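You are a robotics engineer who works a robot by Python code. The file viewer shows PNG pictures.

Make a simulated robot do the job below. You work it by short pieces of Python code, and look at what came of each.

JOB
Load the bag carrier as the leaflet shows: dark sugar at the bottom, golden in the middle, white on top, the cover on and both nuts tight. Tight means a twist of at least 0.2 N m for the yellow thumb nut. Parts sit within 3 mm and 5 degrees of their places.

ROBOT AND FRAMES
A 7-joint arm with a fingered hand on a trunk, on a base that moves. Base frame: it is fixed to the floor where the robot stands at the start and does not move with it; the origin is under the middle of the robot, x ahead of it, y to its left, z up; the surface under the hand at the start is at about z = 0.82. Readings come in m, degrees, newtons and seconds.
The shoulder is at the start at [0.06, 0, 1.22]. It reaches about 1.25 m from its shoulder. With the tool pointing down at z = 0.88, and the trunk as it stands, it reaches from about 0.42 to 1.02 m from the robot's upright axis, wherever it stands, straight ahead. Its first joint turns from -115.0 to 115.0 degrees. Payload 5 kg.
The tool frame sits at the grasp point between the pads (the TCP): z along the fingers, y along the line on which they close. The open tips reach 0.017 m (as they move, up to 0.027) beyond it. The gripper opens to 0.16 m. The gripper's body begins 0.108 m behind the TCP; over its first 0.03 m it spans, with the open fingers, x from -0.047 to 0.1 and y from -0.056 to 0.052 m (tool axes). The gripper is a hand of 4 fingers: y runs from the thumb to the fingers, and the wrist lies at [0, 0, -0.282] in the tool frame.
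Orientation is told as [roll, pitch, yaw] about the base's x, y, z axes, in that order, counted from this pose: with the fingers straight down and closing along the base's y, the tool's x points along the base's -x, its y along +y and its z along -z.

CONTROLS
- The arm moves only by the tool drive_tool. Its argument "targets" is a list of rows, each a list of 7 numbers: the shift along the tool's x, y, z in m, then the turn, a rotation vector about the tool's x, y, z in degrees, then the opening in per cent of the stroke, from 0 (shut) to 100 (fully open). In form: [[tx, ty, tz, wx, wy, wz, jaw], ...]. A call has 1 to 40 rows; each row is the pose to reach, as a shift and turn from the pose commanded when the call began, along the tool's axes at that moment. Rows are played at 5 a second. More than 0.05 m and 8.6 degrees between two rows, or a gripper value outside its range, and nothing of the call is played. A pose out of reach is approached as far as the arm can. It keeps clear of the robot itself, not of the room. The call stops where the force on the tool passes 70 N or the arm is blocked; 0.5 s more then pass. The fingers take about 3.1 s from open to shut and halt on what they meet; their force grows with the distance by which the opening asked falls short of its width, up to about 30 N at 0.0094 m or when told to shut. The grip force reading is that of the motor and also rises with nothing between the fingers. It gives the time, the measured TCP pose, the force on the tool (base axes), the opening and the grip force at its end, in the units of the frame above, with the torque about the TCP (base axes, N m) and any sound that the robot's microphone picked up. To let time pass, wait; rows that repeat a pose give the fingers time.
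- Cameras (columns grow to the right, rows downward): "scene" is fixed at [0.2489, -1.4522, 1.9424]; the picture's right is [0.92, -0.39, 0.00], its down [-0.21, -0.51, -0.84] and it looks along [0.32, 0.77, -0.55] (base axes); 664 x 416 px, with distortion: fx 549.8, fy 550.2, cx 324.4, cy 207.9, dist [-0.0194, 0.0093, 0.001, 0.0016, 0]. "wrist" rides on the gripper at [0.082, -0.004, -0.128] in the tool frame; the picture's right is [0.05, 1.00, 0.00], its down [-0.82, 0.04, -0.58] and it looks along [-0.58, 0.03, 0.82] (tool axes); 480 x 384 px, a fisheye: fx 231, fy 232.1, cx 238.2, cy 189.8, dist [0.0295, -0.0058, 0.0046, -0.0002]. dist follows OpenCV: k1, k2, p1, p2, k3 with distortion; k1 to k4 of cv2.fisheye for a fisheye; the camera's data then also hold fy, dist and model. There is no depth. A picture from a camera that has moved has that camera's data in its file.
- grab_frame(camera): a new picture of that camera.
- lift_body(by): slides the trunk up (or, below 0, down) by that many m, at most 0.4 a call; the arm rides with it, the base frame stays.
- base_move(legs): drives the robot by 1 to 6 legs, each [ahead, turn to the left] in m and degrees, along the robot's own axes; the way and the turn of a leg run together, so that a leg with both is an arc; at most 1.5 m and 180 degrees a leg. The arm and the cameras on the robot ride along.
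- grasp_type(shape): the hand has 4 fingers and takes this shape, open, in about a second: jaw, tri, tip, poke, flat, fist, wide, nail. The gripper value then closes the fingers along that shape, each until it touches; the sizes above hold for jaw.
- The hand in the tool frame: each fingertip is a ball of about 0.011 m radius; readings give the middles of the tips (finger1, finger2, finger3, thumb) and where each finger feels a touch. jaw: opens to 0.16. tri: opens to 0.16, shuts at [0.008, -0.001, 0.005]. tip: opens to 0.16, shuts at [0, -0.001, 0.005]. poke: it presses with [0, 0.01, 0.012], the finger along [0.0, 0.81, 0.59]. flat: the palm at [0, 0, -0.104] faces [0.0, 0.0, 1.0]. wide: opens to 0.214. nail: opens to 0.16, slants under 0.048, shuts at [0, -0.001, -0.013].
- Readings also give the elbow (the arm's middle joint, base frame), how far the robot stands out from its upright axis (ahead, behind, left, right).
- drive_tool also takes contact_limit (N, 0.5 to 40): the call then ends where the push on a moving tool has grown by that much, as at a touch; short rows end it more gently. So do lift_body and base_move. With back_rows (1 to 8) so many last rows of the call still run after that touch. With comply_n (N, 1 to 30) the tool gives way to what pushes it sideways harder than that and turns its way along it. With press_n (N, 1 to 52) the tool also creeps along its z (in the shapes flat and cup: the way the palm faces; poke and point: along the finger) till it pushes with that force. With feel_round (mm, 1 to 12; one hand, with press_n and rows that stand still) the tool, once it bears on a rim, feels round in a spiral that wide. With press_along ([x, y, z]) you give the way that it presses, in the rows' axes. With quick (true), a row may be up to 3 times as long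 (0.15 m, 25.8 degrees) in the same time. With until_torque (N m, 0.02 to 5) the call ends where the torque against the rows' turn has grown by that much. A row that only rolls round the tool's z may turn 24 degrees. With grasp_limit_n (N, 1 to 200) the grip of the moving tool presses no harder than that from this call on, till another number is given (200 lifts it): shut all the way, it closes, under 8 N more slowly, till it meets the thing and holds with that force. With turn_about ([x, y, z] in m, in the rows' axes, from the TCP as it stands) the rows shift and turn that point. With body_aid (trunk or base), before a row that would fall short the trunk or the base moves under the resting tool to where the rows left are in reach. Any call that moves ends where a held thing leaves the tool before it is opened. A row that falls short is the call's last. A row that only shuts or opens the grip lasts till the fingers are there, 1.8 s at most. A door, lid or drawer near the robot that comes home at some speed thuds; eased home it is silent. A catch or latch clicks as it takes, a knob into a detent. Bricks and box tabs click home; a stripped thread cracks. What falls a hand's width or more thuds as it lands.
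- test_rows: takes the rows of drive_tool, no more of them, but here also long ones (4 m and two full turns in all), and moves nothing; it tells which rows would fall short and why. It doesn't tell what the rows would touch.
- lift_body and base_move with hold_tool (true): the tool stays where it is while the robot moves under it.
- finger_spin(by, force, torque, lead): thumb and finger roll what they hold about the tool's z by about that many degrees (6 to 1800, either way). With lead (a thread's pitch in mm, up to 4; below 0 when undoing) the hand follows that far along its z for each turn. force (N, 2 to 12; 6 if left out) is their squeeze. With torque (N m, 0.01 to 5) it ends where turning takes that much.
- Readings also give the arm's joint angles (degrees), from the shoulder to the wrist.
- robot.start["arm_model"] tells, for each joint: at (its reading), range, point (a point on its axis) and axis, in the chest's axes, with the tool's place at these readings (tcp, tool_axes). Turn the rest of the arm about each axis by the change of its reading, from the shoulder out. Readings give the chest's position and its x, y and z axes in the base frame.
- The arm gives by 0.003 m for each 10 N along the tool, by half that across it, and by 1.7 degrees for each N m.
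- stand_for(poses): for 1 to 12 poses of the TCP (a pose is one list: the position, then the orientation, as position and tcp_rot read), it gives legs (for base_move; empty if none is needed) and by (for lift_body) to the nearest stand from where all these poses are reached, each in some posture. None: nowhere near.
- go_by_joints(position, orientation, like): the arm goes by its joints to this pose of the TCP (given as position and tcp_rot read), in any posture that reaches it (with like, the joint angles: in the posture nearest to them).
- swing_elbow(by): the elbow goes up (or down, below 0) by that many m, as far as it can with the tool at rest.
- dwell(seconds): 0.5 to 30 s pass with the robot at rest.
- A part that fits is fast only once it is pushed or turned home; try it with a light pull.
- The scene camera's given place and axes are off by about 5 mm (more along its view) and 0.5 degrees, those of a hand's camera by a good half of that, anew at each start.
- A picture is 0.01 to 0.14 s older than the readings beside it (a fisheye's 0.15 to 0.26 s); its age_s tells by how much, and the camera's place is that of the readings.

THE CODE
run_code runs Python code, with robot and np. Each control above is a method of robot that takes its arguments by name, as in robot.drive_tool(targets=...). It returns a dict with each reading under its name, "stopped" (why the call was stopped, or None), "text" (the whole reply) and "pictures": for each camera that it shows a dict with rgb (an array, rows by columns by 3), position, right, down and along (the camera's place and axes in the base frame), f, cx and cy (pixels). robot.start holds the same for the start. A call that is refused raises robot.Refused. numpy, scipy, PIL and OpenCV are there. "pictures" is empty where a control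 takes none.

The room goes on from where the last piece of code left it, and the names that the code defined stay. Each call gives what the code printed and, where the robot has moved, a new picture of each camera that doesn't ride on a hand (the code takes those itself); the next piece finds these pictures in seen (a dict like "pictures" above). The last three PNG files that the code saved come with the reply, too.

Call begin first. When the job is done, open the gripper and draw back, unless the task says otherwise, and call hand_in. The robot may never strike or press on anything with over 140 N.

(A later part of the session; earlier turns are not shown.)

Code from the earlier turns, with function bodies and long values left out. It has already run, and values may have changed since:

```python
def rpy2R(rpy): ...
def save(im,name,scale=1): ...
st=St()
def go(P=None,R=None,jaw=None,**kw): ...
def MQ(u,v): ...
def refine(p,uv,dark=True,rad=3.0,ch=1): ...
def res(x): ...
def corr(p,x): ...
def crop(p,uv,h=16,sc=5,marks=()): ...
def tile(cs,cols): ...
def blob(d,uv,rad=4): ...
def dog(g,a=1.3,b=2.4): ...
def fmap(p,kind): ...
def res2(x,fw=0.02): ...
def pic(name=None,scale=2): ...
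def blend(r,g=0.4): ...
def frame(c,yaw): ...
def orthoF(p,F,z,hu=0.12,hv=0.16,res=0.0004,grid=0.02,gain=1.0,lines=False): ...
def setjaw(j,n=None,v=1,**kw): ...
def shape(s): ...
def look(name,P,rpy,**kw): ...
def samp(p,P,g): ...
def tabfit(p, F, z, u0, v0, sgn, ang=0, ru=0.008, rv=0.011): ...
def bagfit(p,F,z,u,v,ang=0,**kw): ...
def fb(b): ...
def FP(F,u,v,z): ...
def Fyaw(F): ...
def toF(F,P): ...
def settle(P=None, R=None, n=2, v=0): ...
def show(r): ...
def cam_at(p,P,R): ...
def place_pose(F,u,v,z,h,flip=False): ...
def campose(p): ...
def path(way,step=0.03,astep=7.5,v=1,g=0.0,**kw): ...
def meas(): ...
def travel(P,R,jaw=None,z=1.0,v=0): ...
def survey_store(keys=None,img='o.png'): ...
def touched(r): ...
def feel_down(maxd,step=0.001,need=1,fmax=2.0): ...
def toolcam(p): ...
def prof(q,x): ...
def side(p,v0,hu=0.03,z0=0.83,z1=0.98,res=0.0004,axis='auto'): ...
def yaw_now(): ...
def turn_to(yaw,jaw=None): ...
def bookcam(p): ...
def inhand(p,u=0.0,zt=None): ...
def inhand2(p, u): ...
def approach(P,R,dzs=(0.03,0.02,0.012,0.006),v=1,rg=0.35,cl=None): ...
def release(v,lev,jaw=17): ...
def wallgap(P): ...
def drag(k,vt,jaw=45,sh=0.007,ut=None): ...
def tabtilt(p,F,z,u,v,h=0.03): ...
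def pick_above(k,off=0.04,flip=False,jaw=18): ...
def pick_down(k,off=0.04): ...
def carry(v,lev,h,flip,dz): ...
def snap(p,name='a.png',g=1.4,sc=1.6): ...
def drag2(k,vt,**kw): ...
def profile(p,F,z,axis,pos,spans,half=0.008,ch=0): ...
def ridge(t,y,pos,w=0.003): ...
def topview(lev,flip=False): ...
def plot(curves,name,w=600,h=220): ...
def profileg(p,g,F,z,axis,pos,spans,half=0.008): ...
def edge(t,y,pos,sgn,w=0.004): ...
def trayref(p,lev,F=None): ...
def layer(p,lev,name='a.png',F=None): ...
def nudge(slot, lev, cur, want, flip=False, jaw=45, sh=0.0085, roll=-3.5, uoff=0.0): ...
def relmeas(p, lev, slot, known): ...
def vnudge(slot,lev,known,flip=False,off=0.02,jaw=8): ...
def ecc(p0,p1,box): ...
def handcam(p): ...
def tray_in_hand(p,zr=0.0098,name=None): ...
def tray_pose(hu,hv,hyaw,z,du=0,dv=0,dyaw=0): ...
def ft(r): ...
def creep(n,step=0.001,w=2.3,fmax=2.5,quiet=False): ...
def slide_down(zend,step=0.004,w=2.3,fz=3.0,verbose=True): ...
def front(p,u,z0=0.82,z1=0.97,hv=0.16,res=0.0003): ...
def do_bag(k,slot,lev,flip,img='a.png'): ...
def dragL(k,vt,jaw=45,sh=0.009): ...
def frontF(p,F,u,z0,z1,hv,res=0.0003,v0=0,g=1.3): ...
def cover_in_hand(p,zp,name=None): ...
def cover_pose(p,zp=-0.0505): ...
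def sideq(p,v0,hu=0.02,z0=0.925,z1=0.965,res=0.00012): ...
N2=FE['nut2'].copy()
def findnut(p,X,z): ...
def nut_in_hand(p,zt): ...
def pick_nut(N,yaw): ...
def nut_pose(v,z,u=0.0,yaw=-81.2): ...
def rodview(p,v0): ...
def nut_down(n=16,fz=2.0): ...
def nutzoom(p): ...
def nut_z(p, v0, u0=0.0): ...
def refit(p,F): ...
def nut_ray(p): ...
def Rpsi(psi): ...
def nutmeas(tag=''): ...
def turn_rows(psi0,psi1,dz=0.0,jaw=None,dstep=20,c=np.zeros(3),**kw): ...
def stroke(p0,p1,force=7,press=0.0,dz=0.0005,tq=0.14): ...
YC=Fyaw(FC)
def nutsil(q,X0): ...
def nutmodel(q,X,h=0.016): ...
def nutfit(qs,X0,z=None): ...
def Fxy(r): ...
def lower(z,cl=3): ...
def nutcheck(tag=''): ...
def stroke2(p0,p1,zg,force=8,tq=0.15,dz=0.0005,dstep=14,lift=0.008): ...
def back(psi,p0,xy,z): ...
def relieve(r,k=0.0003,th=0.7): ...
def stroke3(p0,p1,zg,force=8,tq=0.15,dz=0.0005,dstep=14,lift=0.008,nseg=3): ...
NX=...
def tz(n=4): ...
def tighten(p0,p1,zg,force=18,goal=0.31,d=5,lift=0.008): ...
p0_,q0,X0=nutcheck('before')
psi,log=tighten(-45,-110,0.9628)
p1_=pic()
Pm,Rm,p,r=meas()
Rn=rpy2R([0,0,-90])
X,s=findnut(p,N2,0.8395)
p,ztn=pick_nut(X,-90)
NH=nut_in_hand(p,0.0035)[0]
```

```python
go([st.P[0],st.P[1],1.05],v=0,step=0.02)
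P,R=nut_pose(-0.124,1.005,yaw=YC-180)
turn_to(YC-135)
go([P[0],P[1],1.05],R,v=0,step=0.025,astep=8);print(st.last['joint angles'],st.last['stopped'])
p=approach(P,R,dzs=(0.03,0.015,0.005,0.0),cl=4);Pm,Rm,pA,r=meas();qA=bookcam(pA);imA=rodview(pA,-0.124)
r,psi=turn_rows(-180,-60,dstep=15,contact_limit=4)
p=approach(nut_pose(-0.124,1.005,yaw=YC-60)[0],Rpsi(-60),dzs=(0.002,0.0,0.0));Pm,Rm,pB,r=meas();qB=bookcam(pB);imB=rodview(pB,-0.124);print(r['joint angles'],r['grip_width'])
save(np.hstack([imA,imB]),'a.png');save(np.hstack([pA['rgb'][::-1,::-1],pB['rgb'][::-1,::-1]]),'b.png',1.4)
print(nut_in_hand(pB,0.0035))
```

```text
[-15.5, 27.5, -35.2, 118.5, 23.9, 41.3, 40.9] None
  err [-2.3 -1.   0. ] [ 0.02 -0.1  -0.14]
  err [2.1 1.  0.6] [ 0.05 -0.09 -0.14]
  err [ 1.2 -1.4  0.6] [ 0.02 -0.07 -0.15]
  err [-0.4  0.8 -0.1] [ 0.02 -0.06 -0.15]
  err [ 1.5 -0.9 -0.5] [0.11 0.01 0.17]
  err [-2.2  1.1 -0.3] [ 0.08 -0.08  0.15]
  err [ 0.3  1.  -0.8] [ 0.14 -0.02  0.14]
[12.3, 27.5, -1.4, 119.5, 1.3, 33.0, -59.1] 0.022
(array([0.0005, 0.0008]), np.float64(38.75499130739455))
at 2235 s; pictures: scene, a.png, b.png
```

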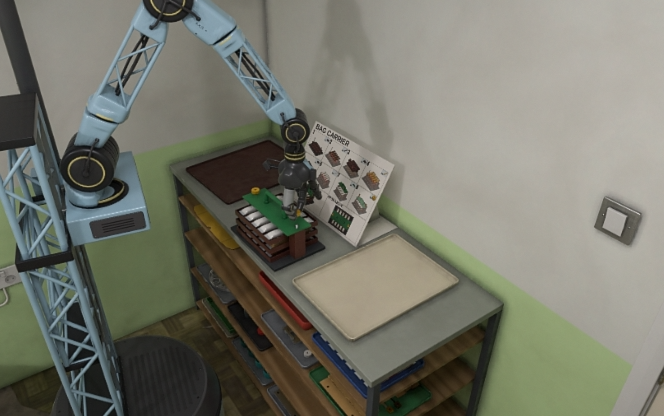

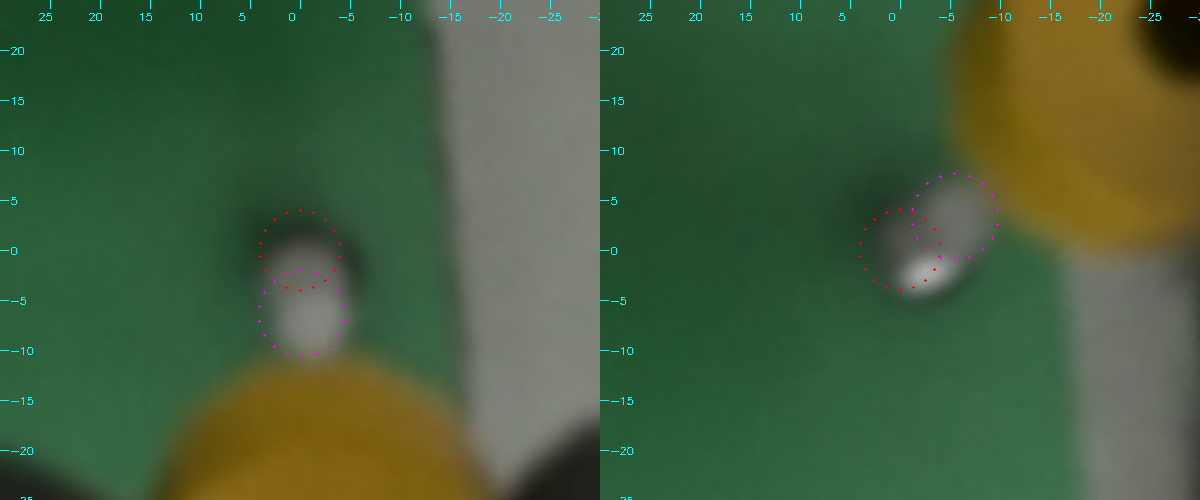

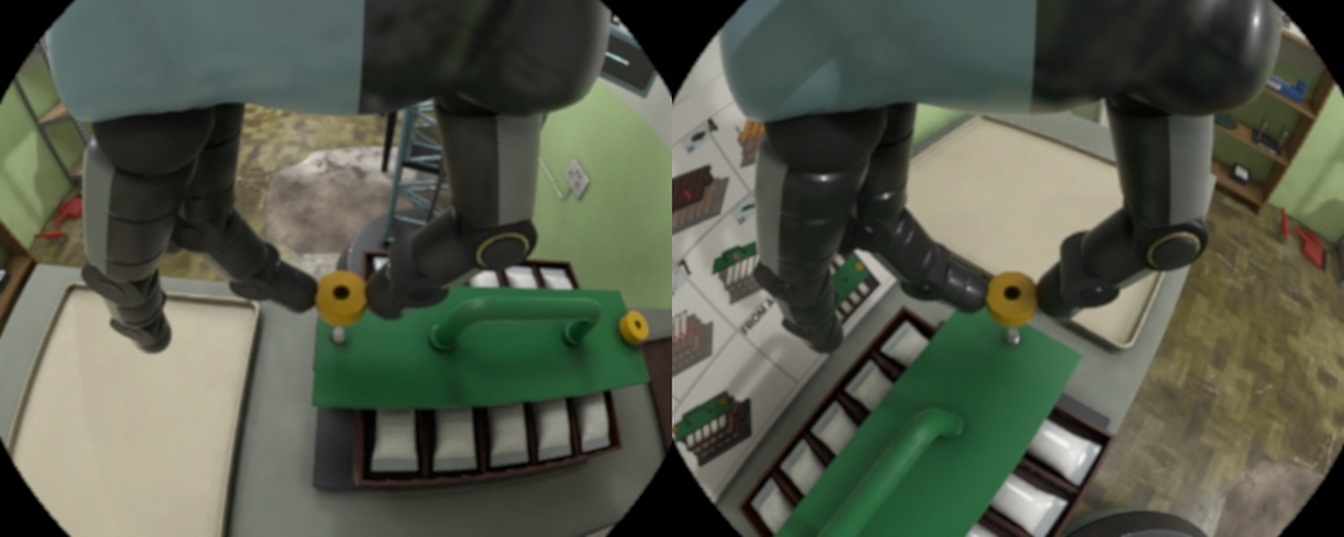

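```python
NH=np.array([0.0,0.0006])
P,R=nut_pose(-0.1247,0.977,u=-0.0005,yaw=YC-60)
p=approach(P,R,dzs=(0.016,0.008,0.003,0.0),cl=3)
print(nut_in_hand(p,0.0035),st.last['grip_width'])
r=robot.dwell(seconds=1);st.last=r;print(ft(r));im0=nutzoom(pic())
nut_down(n=20)
p=pic();print(nut_in_hand(p,0.0035),st.last['grip_width']);save(np.hstack([im0,nutzoom(p)]),'a.png')
```

```text
err [-1.2  0.5 -0.7] [-0.01  0.02  0.14]
  err [-0.  -1.2  2. ] [ 0.08 -0.04  0.13]
  err [-0.3  0.2 -0.4] [ 0.09  0.11 -0.37]
  err [0.9 0.7 0.1] [ 0.13  0.09 -0.38]
(array([0.0005, 0.0007]), np.float64(34.45049995753716)) 0.022
z 0.9777 F(u,v,z) [ 0.2 -0.  -0. ] T(u,v,z) [-0.02 -0.03 -0.03]
  cmd 0.9763 z 0.9777 F(u,v,z) [-0.1 -0.1 -0.1] T(u,v,z) [0.01 0.02 0.01] [None, 0.0067, None, 0.0036]
  cmd 0.9756 z 0.9749 F(u,v,z) [ 0.1 -0.2 -0.3] T(u,v,z) [ 0.02 -0.01  0.01] [None, 0.0055, None, 0.0034]
  cmd 0.9749 z 0.9748 F(u,v,z) [-0.1 -0.  -0.2] T(u,v,z) [-0.   -0.02  0.04] [None, 0.0059, None, 0.0044]
  cmd 0.9742 z 0.9738 F(u,v,z) [-0.1  0.2 -0.4] T(u,v,z) [0.   0.02 0.  ] [None, 0.0059, None, 0.0037]
  cmd 0.9735 z 0.9731 F(u,v,z) [-0.2  0.1 -0.2] T(u,v,z) [ 0.03  0.02 -0.03] [None, 0.0062, None, 0.0043]
  cmd 0.9728 z 0.9731 F(u,v,z) [-0.2 -0.1 -0.3] T(u,v,z) [0.   0.01 0.04] [None, 0.0055, None, 0.004]
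  cmd 0.9721 z 0.9719 F(u,v,z) [ 0.1  0.  -0.2] T(u,v,z) [0.   0.01 0.  ] [None, 0.0061, None, 0.0043]
  cmd 0.9714 z 0.9719 F(u,v,z) [-0.4  0.2 -0.3] T(u,v,z) [-0.03  0.02 -0.02] [None, 0.0063, None, 0.0045]
  cmd 0.9707 z 0.9700 F(u,v,z) [ 0.1  0.3 -0.2] T(u,v,z) [-0.02 -0.04  0.01] [None, 0.0073, None, 0.0045]
  cmd 0.9700 z 0.9699 F(u,v,z) [ 0.  -0.1 -0.4] T(u,v,z) [-0.   -0.04  0.01] [None, 0.0057, None, 0.0041]
  cmd 0.9693 z 0.9704 F(u,v,z) [-0.   0.1 -0.1] T(u,v,z) [ 0.01 -0.01  0.  ] [None, 0.0054, None, 0.0045]
  cmd 0.9686 z 0.9689 F(u,v,z) [-0.1  0.4  0. ] T(u,v,z) [ 0.    0.01 -0.01] [None, 0.007, None, 0.0041]
  cmd 0.9679 z 0.9689 F(u,v,z) [ 0.1  0.2 -0.3] T(u,v,z) [-0.    0.03 -0.01] [None, 0.0059, None, 0.0039]
  cmd 0.9672 z 0.9675 F(u,v,z) [ 0.2  0.  -0.2] T(u,v,z) [ 0.01  0.04 -0.03] [None, 0.0055, None, 0.0042]
  cmd 0.9665 z 0.9666 F(u,v,z) [-0.1 -0.3  0.1] T(u,v,z) [ 0.02  0.03 -0.01] [None, 0.0066, None, 0.0035]
  cmd 0.9658 z 0.9659 F(u,v,z) [-0.2 -0.8  0. ] T(u,v,z) [-0.    0.02  0.01] [None, 0.0065, None, 0.0046]
  cmd 0.9655 z 0.9646 F(u,v,z) [-0.3 -2.   0.4] T(u,v,z) [-0.03  0.02  0.03] [None, 0.0064, None, 0.004]
  cmd 0.9652 z 0.9647 F(u,v,z) [-0.6 -1.  -0.9] T(u,v,z) [0.01 0.01 0.03] [None, 0.0064, None, 0.0042]
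  cmd 0.9649 z 0.9647 F(u,v,z) [-0.7 -0.5 -0.6] T(u,v,z) [ 0.02 -0.   -0.03] [None, 0.0064, None, 0.0031]
  cmd 0.9646 z 0.9647 F(u,v,z) [1.1 1.2 0.4] T(u,v,z) [ 0.01 -0.05  0.02] [None, 0.0062, None, 0.0048]
(array([0.0006, 0.0006]), np.float64(39.0505172419872)) 0.0215
at 2269 s; pictures: scene, a.png
```

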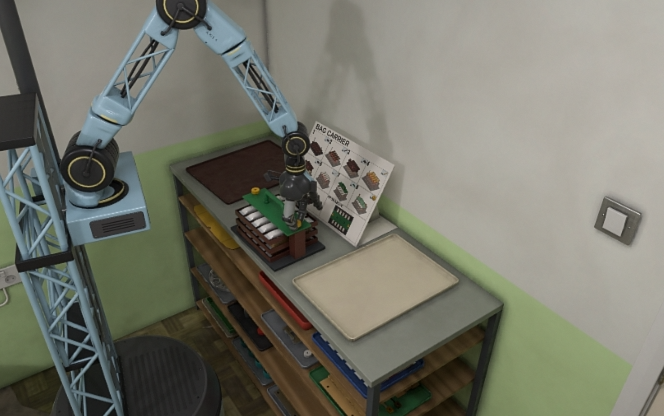

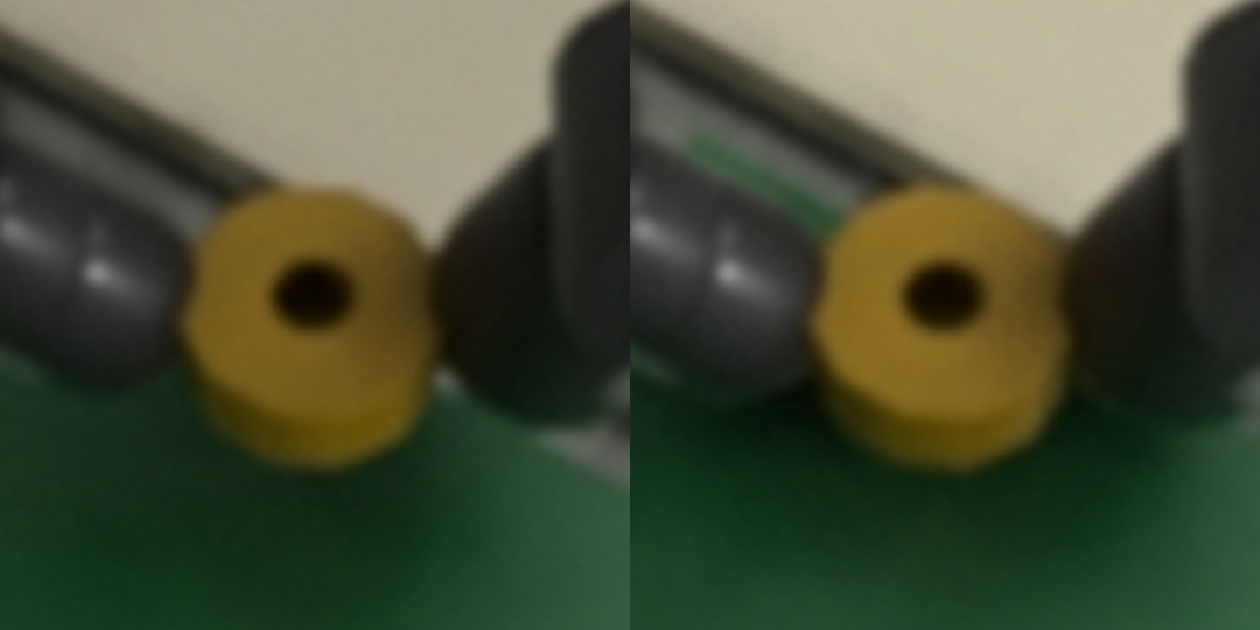

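```python
nut_down(n=5,fz=1.5)
p=pic();print(nut_in_hand(p,0.0035),st.last['grip_width'],st.last['touch'],st.last['text'])
```

```text
cmd 0.9643 z 0.9650 F(u,v,z) [-1.4  1.8  0.3] T(u,v,z) [ 0.02 -0.03 -0.01] [None, 0.0061, None, 0.0038]
  cmd 0.9640 z 0.9646 F(u,v,z) [-1.   0.7  1.3] T(u,v,z) [ 0.05 -0.01  0.04] [None, 0.0065, None, 0.0043]
  cmd 0.9637 z 0.9646 F(u,v,z) [-0.2  0.4  2.3] T(u,v,z) [ 0.02 -0.03  0.02] [None, 0.0062, None, 0.0048]
(array([0.0004, 0.0004]), np.float64(36.55888812772954)) 0.0215 [None, [0.0005, 0.0135, 0.0062], None, [0.0006, -0.0134, 0.0048]] time_s: 2273.4
position: [0.718, -0.1344, 0.9646]
tcp_rot: [0.1, 0.2, -46.3]
wrist_force: [-0.2, 0.8, 2.8]
mean force: [-0.34, 0.35, 2.32]
wrist_torque: [0.03, -0.02, 0.02]
grip_width: 0.0215
finger_force: 6.6
shape: tip
fingertips: [[0.0298, 0.0943, 0.0048], [-0.0001, 0.021, 0.0064], [-0.0299, 0.1032, 0.0024], [-0.0003, -0.0242, 0.0037]]
touch: [-, [0.0005, 0.0135, 0.0062], -, [0.0006, -0.0134, 0.0048]]
joint angles: [11.7, 31.5, -2.3, 119.8, 2.6, 28.8, -59.9]
elbow: [0.468, -0.0642, 1.6306]
trunk travel left (down, up): [-0.581, 0.409]
robot x, y, heading: [0.1169, 0.0015, -0.2]
stands out: [0.715, 0.31, 0.35, 0.35]
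chest position: [0.1168, -0.0003, 1.2262]
chest axes: [[1.0, -0.0042, 0.0], [0.0042, 1.0, -0.0001], [0.0, 0.0001, 1.0]]
at 2273 s; pictures: scene
```

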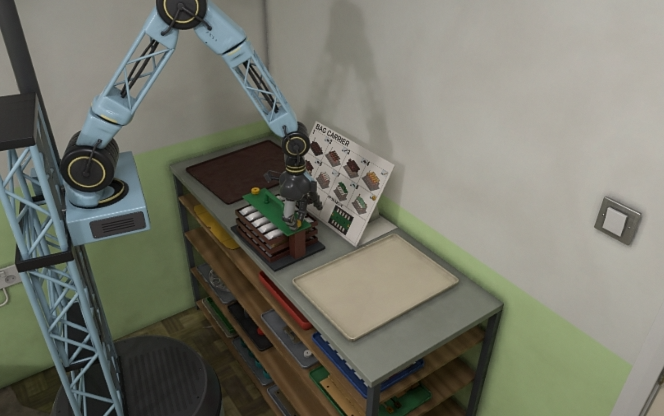

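```python
r=st.last;psi=-60;P0=st.P.copy()
for pe in np.linspace(-60,-215,5)[1:]:
    relieve(r)
    r,psi=turn_rows(psi,pe,dz=0.00014,dstep=13,until_torque=0.14);s=r['stopped']
    r=robot.dwell(seconds=0.6);print('   at %.0f'%psi,ft(r),'w',r['grip_width'],touched(r),((st.P-P0)*1e3).round(1),s or '',r['joint angles'][6])
    if s: break
pG=pic()
setjaw(23,4,v=0);go([st.P[0],st.P[1],0.972],v=0,step=0.004)
ZT=0.9635
p1_,q1,X1=nutcheck('after');print(X1,st.P)
save(np.hstack([crop({'rgb':np.ascontiguousarray(x['rgb'][::-1,::-1])},(243.,212.),70,4) for x in (pG,p1_)]),'a.png')
```

```text
at -99 z 0.9649 F(u,v,z) [-1.4 -0.8  3.5] T(u,v,z) [-0.01 -0.06  0.05] w 0.0215 [1, 3] [-0.   0.  -0.1]  -30.6
   at -138 z 0.9635 F(u,v,z) [-2.7  1.   2.7] T(u,v,z) [0.02 0.03 0.02] w 0.0216 [1, 3] [-0.3 -0.3 -0.3]  -0.5
   at -176 z 0.9646 F(u,v,z) [-1.5 -0.8  2.3] T(u,v,z) [-0.04  0.06  0.02] w 0.0215 [1, 3] [-1.1 -0.2 -0.4]  28.9
   at -215 z 0.9642 F(u,v,z) [-0.2  1.6  2.9] T(u,v,z) [-0.01  0.01  0.04] w 0.0216 [1, 3] [-1.5 -0.6 -0.6]  59.8
  after nut in tool xy [ 0.2 -0.6] area [0.96] z 0.9725 F(u,v,z) [0.1 0.  0.1] T(u,v,z) [ 0.01 -0.01 -0.01] []
[ 0.7155 -0.1336  0.9635] [ 0.7151 -0.1341  0.972 ]
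at 2284 s; pictures: scene, a.png
```

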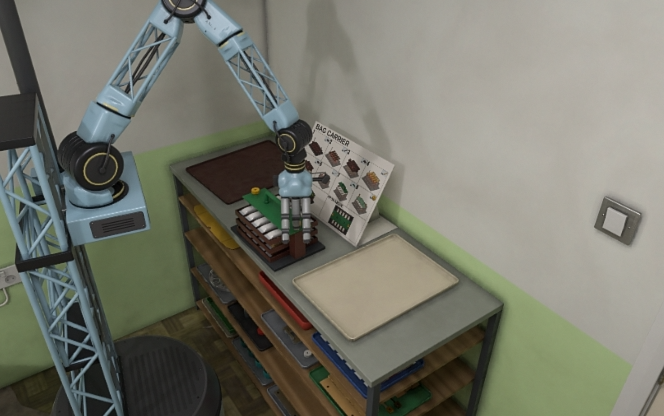

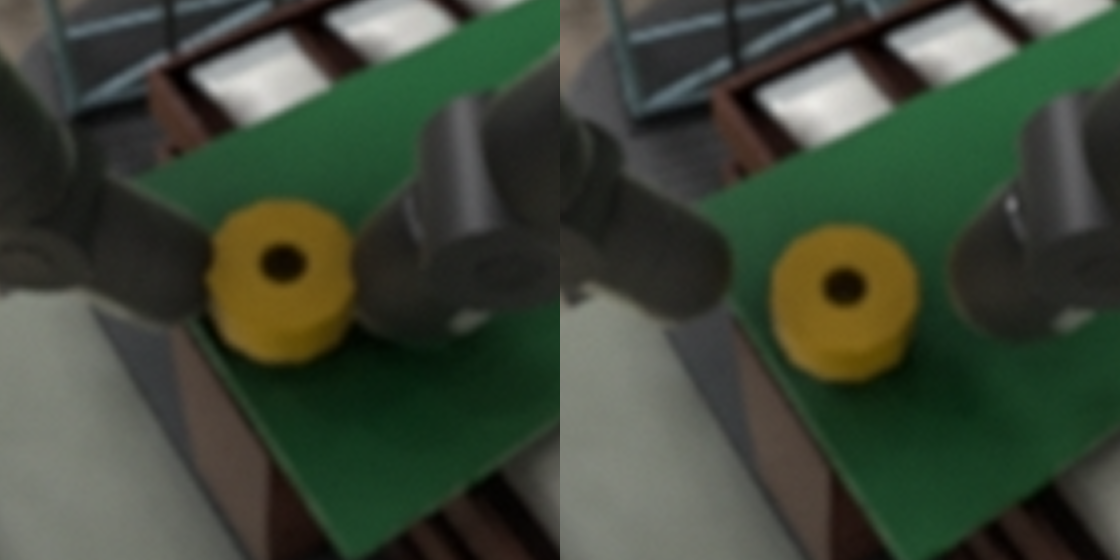

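```python
def stroke4(p0,p1,zg,force=8,tq=0.15,dz=0.00055,dstep=14,lift=0.008,nseg=4,press=0.0,verbose=False):
    lower(zg)
    r=setjaw(0,5,v=0,grasp_limit_n=force);r=robot.dwell(seconds=0.6);t=touched(r);tips=np.array(r['fingertips'])
    print('  gripped',ft(r),'w',r['grip_width'],t,'tips y',tips[1,1],tips[3,1])
    ok=len(t)>=2 and np.linalg.norm(Fxy(r))<2.8 and 0.018<r['grip_width']<0.03;s=None;psi=p0;P0=st.P.copy()
    if ok:
        if press: go(st.P-[0,0,press],v=0)
        for pe in np.linspace(p0,p1,nseg+1)[1:]:
            relieve(r)
            r,psi=turn_rows(psi,pe,dz=dz/nseg,dstep=dstep,until_torque=tq);s=r['stopped']
            r=robot.dwell(seconds=0.6);print('   at %.0f'%psi,ft(r),'w',r['grip_width'],((st.P-P0)*1e3).round(1),s or '')
            if s or abs(r['wrist_torque'][2])>tq or np.linalg.norm(Fxy(r))>4.2: s=s or 'torque/force';break
    else: print('  BAD GRIP')
    Pe=st.P.copy()
    setjaw(23,4,v=0)
    go([st.P[0],st.P[1],zg+lift],v=0,step=0.004)
    return ok,s,psi,Pe-P0
def run(n,zgs,press=0.0):
    global psi,NX,p0_,p1_,nstroke
    for i in range(n):
        back(psi,-55,NX,zgs[i]+0.008)
        p0_,q0,X0=nutcheck('before')
        if np.linalg.norm(X0[:2]-NX)>0.0045: print('off');break
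        ok,s,psi,d=stroke4(-55,-215,zgs[i],press=press);nstroke+=1
        p1_,q1,X1=nutcheck('after');X=nutfit([q0,q1],[NX[0],NX[1],ZT])[0];print(' stroke',nstroke,'fit',X,'NX',NX)
        if s or not ok: break
        NX=0.6*(NX+0.5*d[:2])+0.4*X[:2]
    save(np.hstack([crop({'rgb':np.ascontiguousarray(x['rgb'][::-1,::-1])},(243.,212.),70,4) for x in (p0_,p1_)]),'a.png')
NX=np.array([0.716,-0.1338]);nstroke=1
run(3,[0.9635,0.9632,0.963],press=0.0005)
```

```text
before nut in tool xy [-1.1  1.4] area [0.96] z 0.9711 F(u,v,z) [-0.4  0.6 -0.2] T(u,v,z) [ 0.02 -0.01 -0.01] []
  gripped z 0.9639 F(u,v,z) [ 0.8  0.2 -0. ] T(u,v,z) [ 0.01 -0.03 -0.03] w 0.0233 [1, 3] tips y 0.0228 -0.0232
   at -95 z 0.9634 F(u,v,z) [-0.1  0.6  0.4] T(u,v,z) [ 0.   -0.02  0.02] w 0.0234 [ 0.2  0.1 -0.6] 
   at -135 z 0.9634 F(u,v,z) [-2.3  1.6 -0. ] T(u,v,z) [ 0.02 -0.01  0.03] w 0.0235 [ 0.2  0.1 -0.8] 
   at -175 z 0.9632 F(u,v,z) [ 0.8  3.4 -0. ] T(u,v,z) [ 0.05 -0.05  0.01] w 0.0234 [-0.6  0.4 -0.9] 
   at -215 z 0.9641 F(u,v,z) [0.8 2.  0.1] T(u,v,z) [ 0.01 -0.01  0.06] w 0.0239 [-0.6  1.2 -1. ] 
  after nut in tool xy [0.1 0.4] area [0.96] z 0.9703 F(u,v,z) [-0.3  0.1  0.1] T(u,v,z) [0.   0.05 0.01] []
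 stroke 2 fit [ 0.7167 -0.133   0.9655] NX [ 0.716  -0.1338]
  before nut in tool xy [0.1 0.9] area [0.94] z 0.9725 F(u,v,z) [0.  0.  0.2] T(u,v,z) [-0.01  0.    0.  ] []
  gripped z 0.9628 F(u,v,z) [0.7 0.6 0.2] T(u,v,z) [ 0.   -0.03 -0.04] w 0.0232 [1, 3] tips y 0.0221 -0.023
   at -95 z 0.9622 F(u,v,z) [-1.9  1.7  2.3] T(u,v,z) [0.02 0.04 0.02] w 0.0226 [ 0.2  0.2 -0.6] 
   at -135 z 0.9625 F(u,v,z) [-1.8  2.9  0.1] T(u,v,z) [0.01 0.03 0.05] w 0.0226 [-0.5  0.6 -0.8] 
   at -175 z 0.9644 F(u,v,z) [0.2 0.2 0.5] T(u,v,z) [-0.02 -0.01 -0.03] w 0.0232 [-1.3  1.3 -0.9] 
   at -215 z 0.9626 F(u,v,z) [ 3.1 -0.4  0.3] T(u,v,z) [-0.03 -0.02 -0.02] w 0.0232 [-1.3  1.3 -1. ] 
  after nut in tool xy [2.4 0.4] area [0.93] z 0.9725 F(u,v,z) [ 0.2  0.2 -0.3] T(u,v,z) [0.02 0.   0.01] []
 stroke 3 fit [ 0.7167 -0.1328  0.963 ] NX [ 0.7161 -0.1331]
  before nut in tool xy [-0.8 -1.2] area [0.94] z 0.9706 F(u,v,z) [-0.2 -0.2  0. ] T(u,v,z) [-0.01  0.02  0.  ] []
  gripped z 0.9633 F(u,v,z) [-0.6 -0.3  0.1] T(u,v,z) [-0.   -0.01  0.  ] w 0.024 [1, 3] tips y 0.0208 -0.0239
   at -95 z 0.9616 F(u,v,z) [-0.9 -0.   0.2] T(u,v,z) [ 0.05 -0.01  0.  ] w 0.0237 [ 0.   0.  -0.6] 
   at -135 z 0.9616 F(u,v,z) [ 0.3 -0.2 -0.3] T(u,v,z) [-0.02 -0.05  0.01] w 0.0236 [-0.3 -0.1 -0.8] 
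   at -175 z 0.9619 F(u,v,z) [ 1.2 -2.3  0. ] T(u,v,z) [-0.03 -0.    0.02] w 0.0232 [-0.3 -0.1 -0.9] 
   at -215 z 0.9614 F(u,v,z) [-0.4  0.1  0.5] T(u,v,z) [0.01 0.01 0.01] w 0.0232 [ 0.3 -0.7 -1. ] 
  after nut in tool xy [1.4 0.8] area [0.92] z 0.9714 F(u,v,z) [-0.2 -0.1 -0.2] T(u,v,z) [-0.02  0.01  0.01] []
 stroke 4 fit [ 0.7164 -0.1344  0.9621] NX [ 0.716  -0.1326]
at 2340 s; pictures: scene, a.png
```

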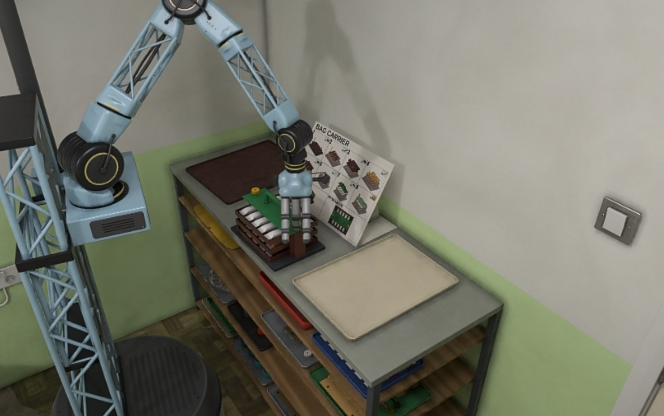

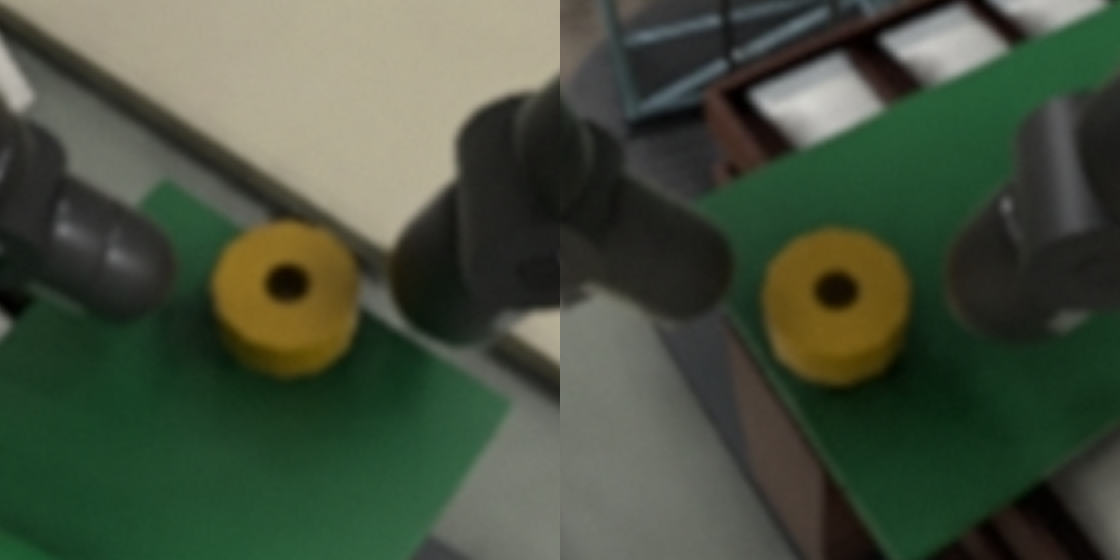

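```python
ZT=0.961;NX=np.array([0.7162,-0.1333])
run(4,[0.9632]*4)
```

```text
before nut in tool xy [-0.7  1. ] area [0.96] z 0.9709 F(u,v,z) [0.1 0.  0.4] T(u,v,z) [ 0.01  0.06 -0.02] []
  gripped z 0.9625 F(u,v,z) [ 0.5  0.2 -0.1] T(u,v,z) [-0.   -0.05  0.03] w 0.0237 [1, 3] tips y 0.0222 -0.0227
   at -95 z 0.9626 F(u,v,z) [-0.2  0.1 -0.1] T(u,v,z) [ 0.04 -0.02  0.04] w 0.0237 [ 0.   0.  -0.1] 
   at -135 z 0.9643 F(u,v,z) [-0.6  1.2 -0.1] T(u,v,z) [-0.01 -0.01 -0.02] w 0.0231 [ 0.   0.  -0.3] 
   at -175 z 0.9632 F(u,v,z) [0.4 1.2 0. ] T(u,v,z) [-0.02 -0.    0.06] w 0.023 [-0.3  0.3 -0.4] 
   at -215 z 0.9644 F(u,v,z) [1.  1.4 0.8] T(u,v,z) [ 0.01 -0.    0.02] w 0.0229 [-0.2  0.7 -0.6] 
  after nut in tool xy [-0.3  0.5] area [0.95] z 0.9711 F(u,v,z) [0.1 0.  0.3] T(u,v,z) [ 0.02 -0.01  0.03] []
 stroke 5 fit [ 0.7165 -0.1329  0.9624] NX [ 0.7162 -0.1333]
  before nut in tool xy [-1.1  0.3] area [0.95] z 0.9719 F(u,v,z) [-0.1  0.3  0.2] T(u,v,z) [-0.    0.03  0.01] []
  gripped z 0.9644 F(u,v,z) [-1.  -1.   0.1] T(u,v,z) [-0.04  0.02  0.03] w 0.0224 [1, 3] tips y 0.0208 -0.0242
   at -95 z 0.9653 F(u,v,z) [-0.8 -0.3  0.1] T(u,v,z) [-0.01  0.    0.03] w 0.0227 [-0.2 -0.4 -0.1] 
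   at -135 z 0.9653 F(u,v,z) [-0.2 -0.3  0.2] T(u,v,z) [-0.02 -0.01  0.04] w 0.0227 [-0.4 -0.5 -0.3] 
   at -175 z 0.9654 F(u,v,z) [-0.9  0.7 -0.1] T(u,v,z) [-0.01  0.02  0.02] w 0.0227 [-0.4 -0.5 -0.4] 
   at -215 z 0.9648 F(u,v,z) [-0.6  2.  -0.1] T(u,v,z) [0.01 0.02 0.04] w 0.0228 [-0.7 -0.4 -0.6] 
  after nut in tool xy [-0.7  0. ] area [0.94] z 0.9730 F(u,v,z) [0.2 0.2 0.6] T(u,v,z) [-0.01  0.03 -0.01] []
 stroke 6 fit [ 0.7162 -0.1331  0.963 ] NX [ 0.7163 -0.1329]
  before nut in tool xy [-0.   0.5] area [0.95] z 0.9721 F(u,v,z) [ 0.3 -0.3 -0. ] T(u,v,z) [ 0.01 -0.   -0.01] []
  gripped z 0.9648 F(u,v,z) [-0.1  0.3  0.1] T(u,v,z) [0.04 0.01 0.05] w 0.0224 [1, 3] tips y 0.0207 -0.0232
   at -95 z 0.9649 F(u,v,z) [-0.1 -0.2  0.7] T(u,v,z) [ 0.02 -0.03  0.01] w 0.0224 [ 0.   0.  -0.1] 
   at -135 z 0.9653 F(u,v,z) [-0.7  0.   0.3] T(u,v,z) [-0.01 -0.03  0.05] w 0.0224 [ 0.   0.  -0.3] 
   at -175 z 0.9641 F(u,v,z) [-0.6  0.7  0.6] T(u,v,z) [ 0.04 -0.02  0.  ] w 0.0223 [ 0.   0.  -0.4] 
   at -215 z 0.9651 F(u,v,z) [-2.4  1.2  0.2] T(u,v,z) [-0.02 -0.03  0.  ] w 0.0223 [-0.2  0.2 -0.6] 
  after nut in tool xy [0.3 0.9] area [0.92] z 0.9725 F(u,v,z) [ 0.1 -0.  -0.2] T(u,v,z) [ 0.02 -0.   -0.02] []
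 stroke 7 fit [ 0.7161 -0.1334  0.9609] NX [ 0.716  -0.1331]
  before nut in tool xy [1.  1.2] area [0.91] z 0.9731 F(u,v,z) [-0.1  0.3 -0.1] T(u,v,z) [-0.01 -0.01 -0.02] []
  gripped z 0.9662 F(u,v,z) [1.1 0.8 0.1] T(u,v,z) [-0.04 -0.06 -0.04] w 0.0215 [1, 3] tips y 0.0214 -0.0232
   at -95 z 0.9657 F(u,v,z) [1.9 1.5 1.4] T(u,v,z) [ 0.04 -0.01  0.06] w 0.0209 [ 0.3  0.3 -0.1] 
   at -135 z 0.9652 F(u,v,z) [-1.6 -1.6  1.5] T(u,v,z) [0.01 0.03 0.02] w 0.0208 [ 0.7  0.9 -0.3] 
   at -175 z 0.9654 F(u,v,z) [-0.4  0.1  0.6] T(u,v,z) [ 0.05  0.02 -0.01] w 0.0207 [ 0.4  0.3 -0.4] 
   at -215 z 0.9630 F(u,v,z) [0.1 0.8 2.6] T(u,v,z) [0.01 0.01 0.04] w 0.0219 [ 0.4  0.3 -0.6] 
  after nut in tool xy [0.8 0.9] area [0.93] z 0.9716 F(u,v,z) [0.3 0.1 0.1] T(u,v,z) [0.01 0.01 0.01] []
 stroke 8 fit [ 0.7163 -0.1329  0.9593] NX [ 0.716  -0.1332]
at 2410 s; pictures: scene, a.png
```

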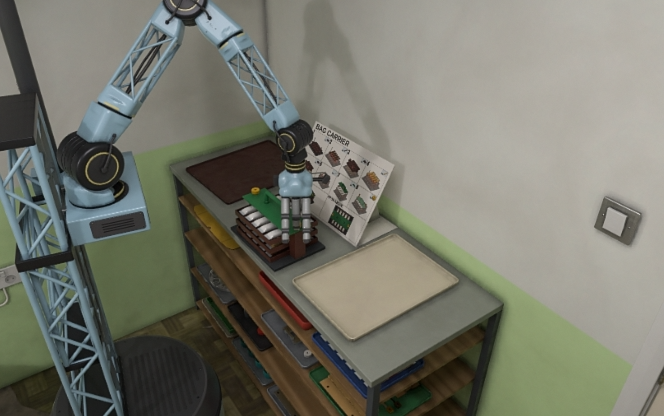

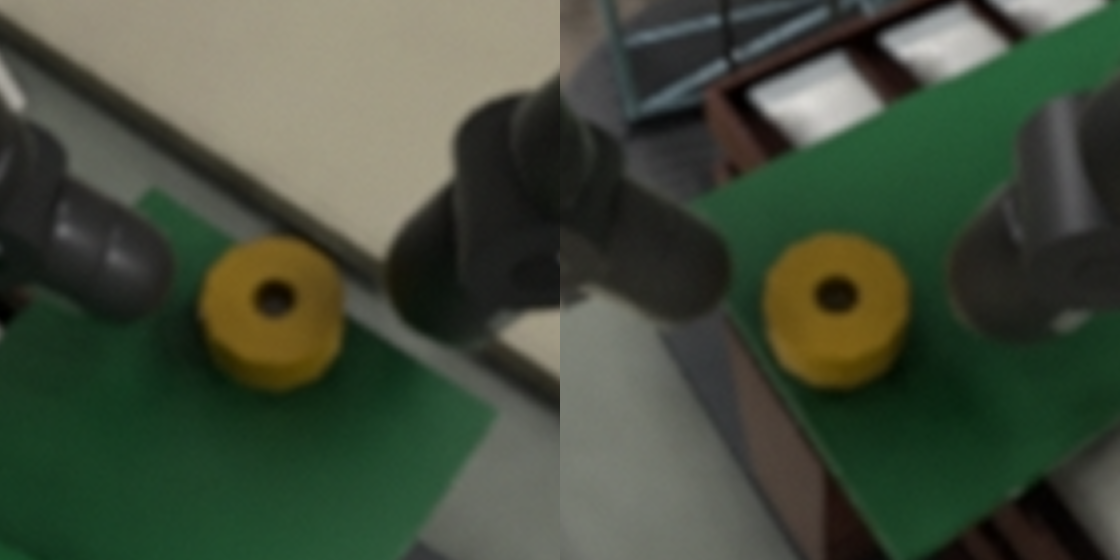

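```python
def lower(z,cl=3):
    r=go([st.P[0],st.P[1],z+0.002],v=0,step=0.003,contact_limit=cl)
    for i in range(3):
        if r['stopped']: print('  LOWER',r['stopped'][:80],ft(r));go(st.P+[0,0,0.002],v=0);return r
        Pm,Rm,p,r=meas();e=Pm[2]-0.9622
        if r['mean force'][2]>1.0 or touched(r): print('  touch on lowering',ft(r),r['touch']);go(st.P+[0,0,0.001],v=0);return r
        if e<0.0006: break
        r=go(st.P-[0,0,min(e*0.8,0.002)],v=0,step=0.001,contact_limit=cl)
    return r
ZT=0.959
run(3,[0.9615]*3)
```

```text
before nut in tool xy [-0.3  0.5] area [0.94] z 0.9709 F(u,v,z) [ 0.   0.1 -0.3] T(u,v,z) [-0.02 -0.    0.  ] []
  gripped z 0.9611 F(u,v,z) [ 0.8  0.3 -0. ] T(u,v,z) [-0.02 -0.04 -0.05] w 0.0223 [1, 3] tips y 0.0204 -0.0242
   at -95 z 0.9612 F(u,v,z) [-0.  -0.8 -0. ] T(u,v,z) [-0.   -0.01  0.01] w 0.022 [ 0.2  0.1 -0.1] 
   at -135 z 0.9622 F(u,v,z) [-0.3 -0.2 -0.2] T(u,v,z) [-0.03 -0.04  0.01] w 0.022 [ 0.3 -0.1 -0.3] 
   at -175 z 0.9620 F(u,v,z) [-1.3 -0.2  0.4] T(u,v,z) [-0.05 -0.03  0.02] w 0.0219 [ 0.3 -0.1 -0.4] 
   at -215 z 0.9609 F(u,v,z) [-2.   0.1  0. ] T(u,v,z) [-0.03  0.05 -0.06] w 0.0208 [-0.1 -0.2 -0.6] 
  after nut in tool xy [-1.   0.1] area [0.94] z 0.9714 F(u,v,z) [ 0.4  0.1 -0.3] T(u,v,z) [-0.   -0.02  0.  ] []
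 stroke 9 fit [ 0.716  -0.1328  0.9602] NX [ 0.7162 -0.133 ]
  before nut in tool xy [-0.6  0.3] area [0.94] z 0.9705 F(u,v,z) [-0.  -0.  -0.1] T(u,v,z) [-0.    0.02 -0.01] []
  gripped z 0.9609 F(u,v,z) [ 1.1  0.3 -0.2] T(u,v,z) [-0.02  0.01 -0.03] w 0.0185 [1, 3] tips y 0.0204 -0.0224
   at -95 z 0.9610 F(u,v,z) [-0.6 -0.  -0.1] T(u,v,z) [ 0.02 -0.01 -0.01] w 0.0185 [ 0.3  0.2 -0.1] 
   at -135 z 0.9610 F(u,v,z) [-0.3  0.4 -0.1] T(u,v,z) [-0.02 -0.07  0.1 ] w 0.0176 [ 0.3  0.2 -0.3] 
   at -175 z 0.9607 F(u,v,z) [ 0.2  0.1 -0. ] T(u,v,z) [-0.05 -0.02  0.11] w 0.0175 [ 0.3  0.2 -0.4] 
   at -215 z 0.9607 F(u,v,z) [ 0.9 -0.2  0.4] T(u,v,z) [-0.   -0.02  0.15] w 0.0187 [ 0.3  0.2 -0.6] 
  after nut in tool xy [0.4 0.4] area [0.95] z 0.9704 F(u,v,z) [ 0.3  0.2 -0. ] T(u,v,z) [ 0.01 -0.    0.03] []
 stroke 10 fit [ 0.7167 -0.1332  0.959 ] NX [ 0.7161 -0.133 ]
  before nut in tool xy [ 0.8 -0.3] area [0.92] z 0.9734 F(u,v,z) [-0.2 -0.3  0.3] T(u,v,z) [0.01 0.04 0.  ] []
  gripped z 0.9604 F(u,v,z) [0.4 0.1 0.2] T(u,v,z) [-0.01  0.02 -0.04] w 0.0231 [1, 3] tips y 0.0215 -0.0236
   at -95 z 0.9609 F(u,v,z) [1.1 2.1 0.1] T(u,v,z) [-0.   -0.05  0.07] w 0.0231 [ 0.   0.  -0.1] 
   at -135 z 0.9610 F(u,v,z) [ 0.3 -0.3 -0. ] T(u,v,z) [-0.01 -0.04  0.12] w 0.0226 [ 0.2  0.7 -0.3] 
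   at -175 z 0.9626 F(u,v,z) [ 3.8 -0.5  0.5] T(u,v,z) [-0.02  0.05  0.17] w 0.0226 [ 0.2  0.7 -0.4] 
  after nut in tool xy [-0.6  1.1] area [0.91] z 0.9712 F(u,v,z) [ 0.4 -0.2 -0.3] T(u,v,z) [ 0.01 -0.    0.  ] []
 stroke 11 fit [ 0.716  -0.1333  0.9581] NX [ 0.7164 -0.133 ]
at 2468 s; pictures: scene, a.png
```

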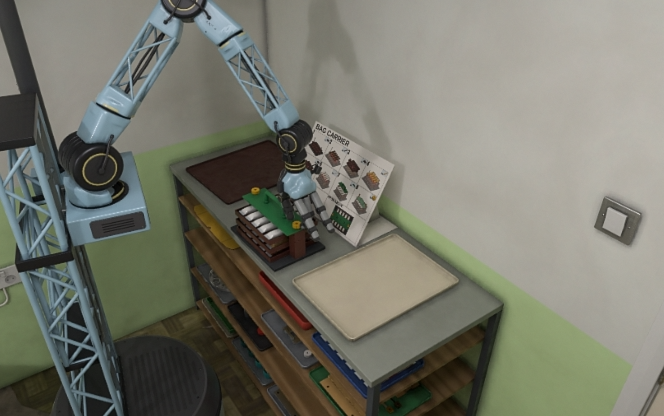

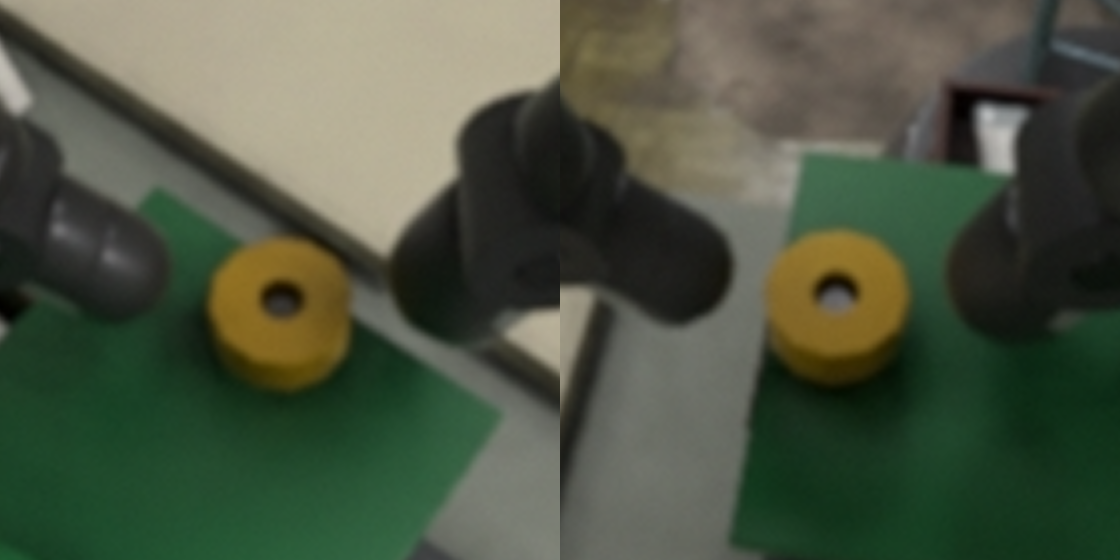

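```python
back(psi,-55,NX,0.970)
p0_,q0,X0=nutcheck('before')
psi,log=tighten(-55,-130,0.9615,goal=0.32)
p1_=pic()
save(np.hstack([crop({'rgb':np.ascontiguousarray(x['rgb'][::-1,::-1])},(243.,212.),70,4) for x in (p0_,p1_)]),'a.png')
```

```text
before nut in tool xy [0.7 0.3] area [0.92] z 0.9718 F(u,v,z) [-0.1  0.3  0. ] T(u,v,z) [-0.    0.02  0.05] []
  zero 0.000 [-0.1  0.1  0.1] []
  gripped 0.040 z 0.9614 F(u,v,z) [-0.8  0.4 -0.1] T(u,v,z) [ 0.06 -0.01  0.05] w 0.022 f 17.9 [None, [-0.0009, 0.0143, 0.0064], None, [-0.0004, -0.0127, 0.0038]]
   at -60 T 0.080 z 0.9608 F(u,v,z) [-2.5  1.1  1.8] T(u,v,z) [ 0.05 -0.01  0.07] w 0.0221 [[-0.0001, 0.0135, 0.0062], [0.0007, -0.0127, 0.0038]]  
   at -65 T 0.117 z 0.9607 F(u,v,z) [-0.4 -0.   2.4] T(u,v,z) [ 0.02 -0.03  0.13] w 0.0219 [[0.0008, 0.0144, 0.0059], [-0.0021, -0.0125, 0.004]]  
   at -70 T 0.120 z 0.9608 F(u,v,z) [-1.9 -2.   0.2] T(u,v,z) [ 0.02 -0.03  0.12] w 0.022 [[-0.0004, 0.0133, 0.0058], [-0.0015, -0.0121, 0.0036]]  
   at -75 T 0.187 z 0.9611 F(u,v,z) [1.4 1.5 0.8] T(u,v,z) [ 0.06 -0.01  0.19] w 0.0224 [[-0.0004, 0.0125, 0.0062], [0.0001, -0.0132, 0.0025]]  
   at -80 T 0.210 z 0.9611 F(u,v,z) [ 1.8 -1.6  0.7] T(u,v,z) [ 0.02 -0.05  0.22] w 0.0224 [[0.0005, 0.0132, 0.0059], [0.0012, -0.0131, 0.0031]]  
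   at -85 T 0.240 z 0.9611 F(u,v,z) [0.8 2.  0.5] T(u,v,z) [ 0.01 -0.02  0.21] w 0.0225 [[-0.0008, 0.0126, 0.0054], [0.0012, -0.013, 0.0028]]  
   at -90 T 0.260 z 0.9612 F(u,v,z) [-0.  -0.1  0. ] T(u,v,z) [ 0.02 -0.05  0.26] w 0.0225 [[-0.0004, 0.0129, 0.0063], [0.001, -0.0128, 0.0023]]  
   at -95 T 0.287 z 0.9611 F(u,v,z) [-0.5  0.   0.4] T(u,v,z) [ 0.04 -0.04  0.28] w 0.0225 [[-0.0014, 0.0132, 0.0063], [0.0008, -0.0128, 0.0025]]  
   at -100 T 0.277 z 0.9611 F(u,v,z) [-0.4 -0.6  0.4] T(u,v,z) [ 0.01 -0.07  0.25] w 0.0225 [[-0.0012, 0.0133, 0.0066], [0.0004, -0.013, 0.0037]]  
   at -105 T 0.313 z 0.9611 F(u,v,z) [-0.5 -0.6 -0.3] T(u,v,z) [ 0.02 -0.04  0.32] w 0.0225 [[-0.0012, 0.0138, 0.0067], [0.0012, -0.0127, 0.0024]]  
   at -110 T 0.323 z 0.9614 F(u,v,z) [-1.2 -0.2  0.1] T(u,v,z) [ 0.   -0.03  0.36] w 0.0225 [[-0.0014, 0.0137, 0.0059], [0.0015, -0.0127, 0.0033]]
at 2509 s; pictures: scene, a.png
```

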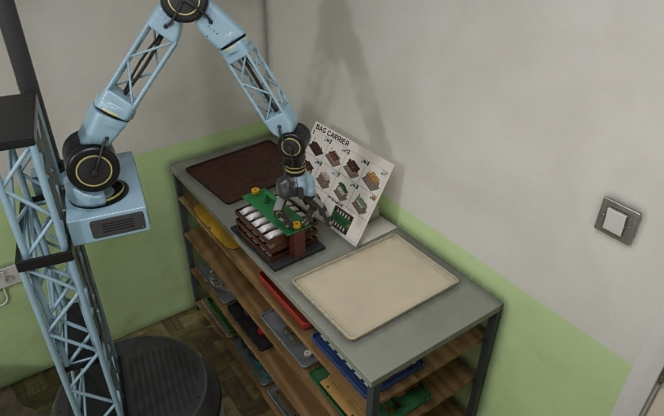

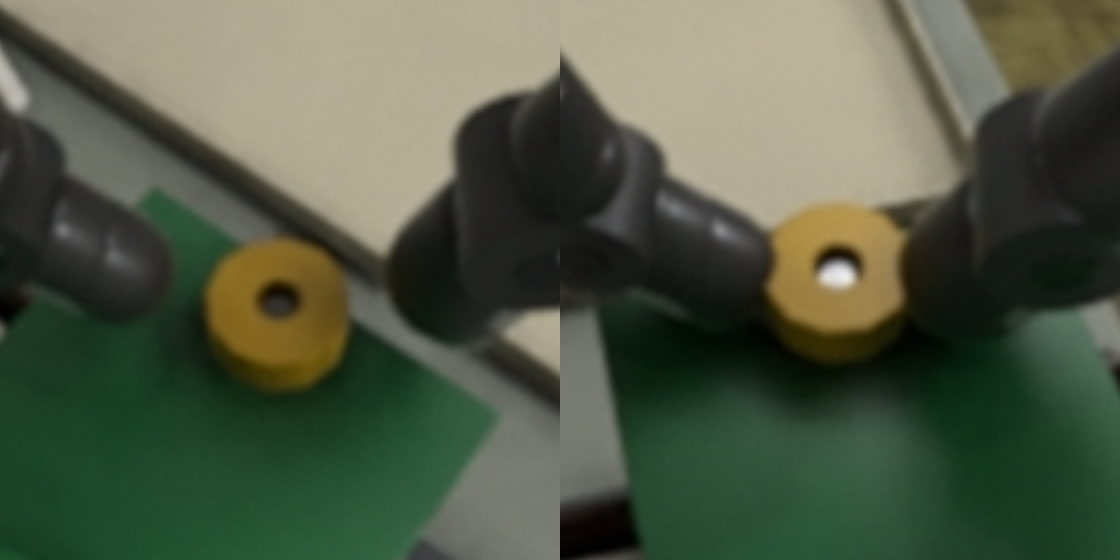

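```python
setjaw(24,5,v=0);r=robot.dwell(seconds=0.5);print(ft(r),touched(r))
go([st.P[0],st.P[1],0.98],v=0,step=0.004)
go([st.P[0],st.P[1],1.05],v=0)
NXR=NX.copy();NX=np.array([0.6575,0.1088])
go(None,Rpsi(-90),v=0)
go([NX[0],NX[1],1.05],Rpsi(-50),v=0)
p=approach([NX[0],NX[1],0.970],Rpsi(-50),dzs=(0.04,0.02,0.008,0.002),cl=3)
p0_,q0,X0=nutcheck('before');print(X0,st.P)
save(crop({'rgb':np.ascontiguousarray(p0_['rgb'][::-1,::-1])},(243.,212.),70,4),'a.png')
```

```text
z 0.9615 F(u,v,z) [-0.2 -0.  -0.2] T(u,v,z) [-0.01 -0.03  0.05] []
  err [ 2.  -0.7  1.1] [-0.11 -0.1   0.02]
  err [-0.5  0.6  1.5] [-0.05 -0.05 -0.03]
  err [ 0.9 -0.3  2.1] [-0.06 -0.12  0.02]
  err [ 0.1  0.6 -0.8] [-0.07 -0.12  0.02]
  before nut in tool xy [-1.2 -0.3] area [0.96] z 0.9717 F(u,v,z) [0.1 0.  0.3] T(u,v,z) [-0.01  0.02  0.01] []
[0.6584 0.1081 0.959 ] [0.6575 0.109  0.9718]
at 2524 s; pictures: scene, a.png
```

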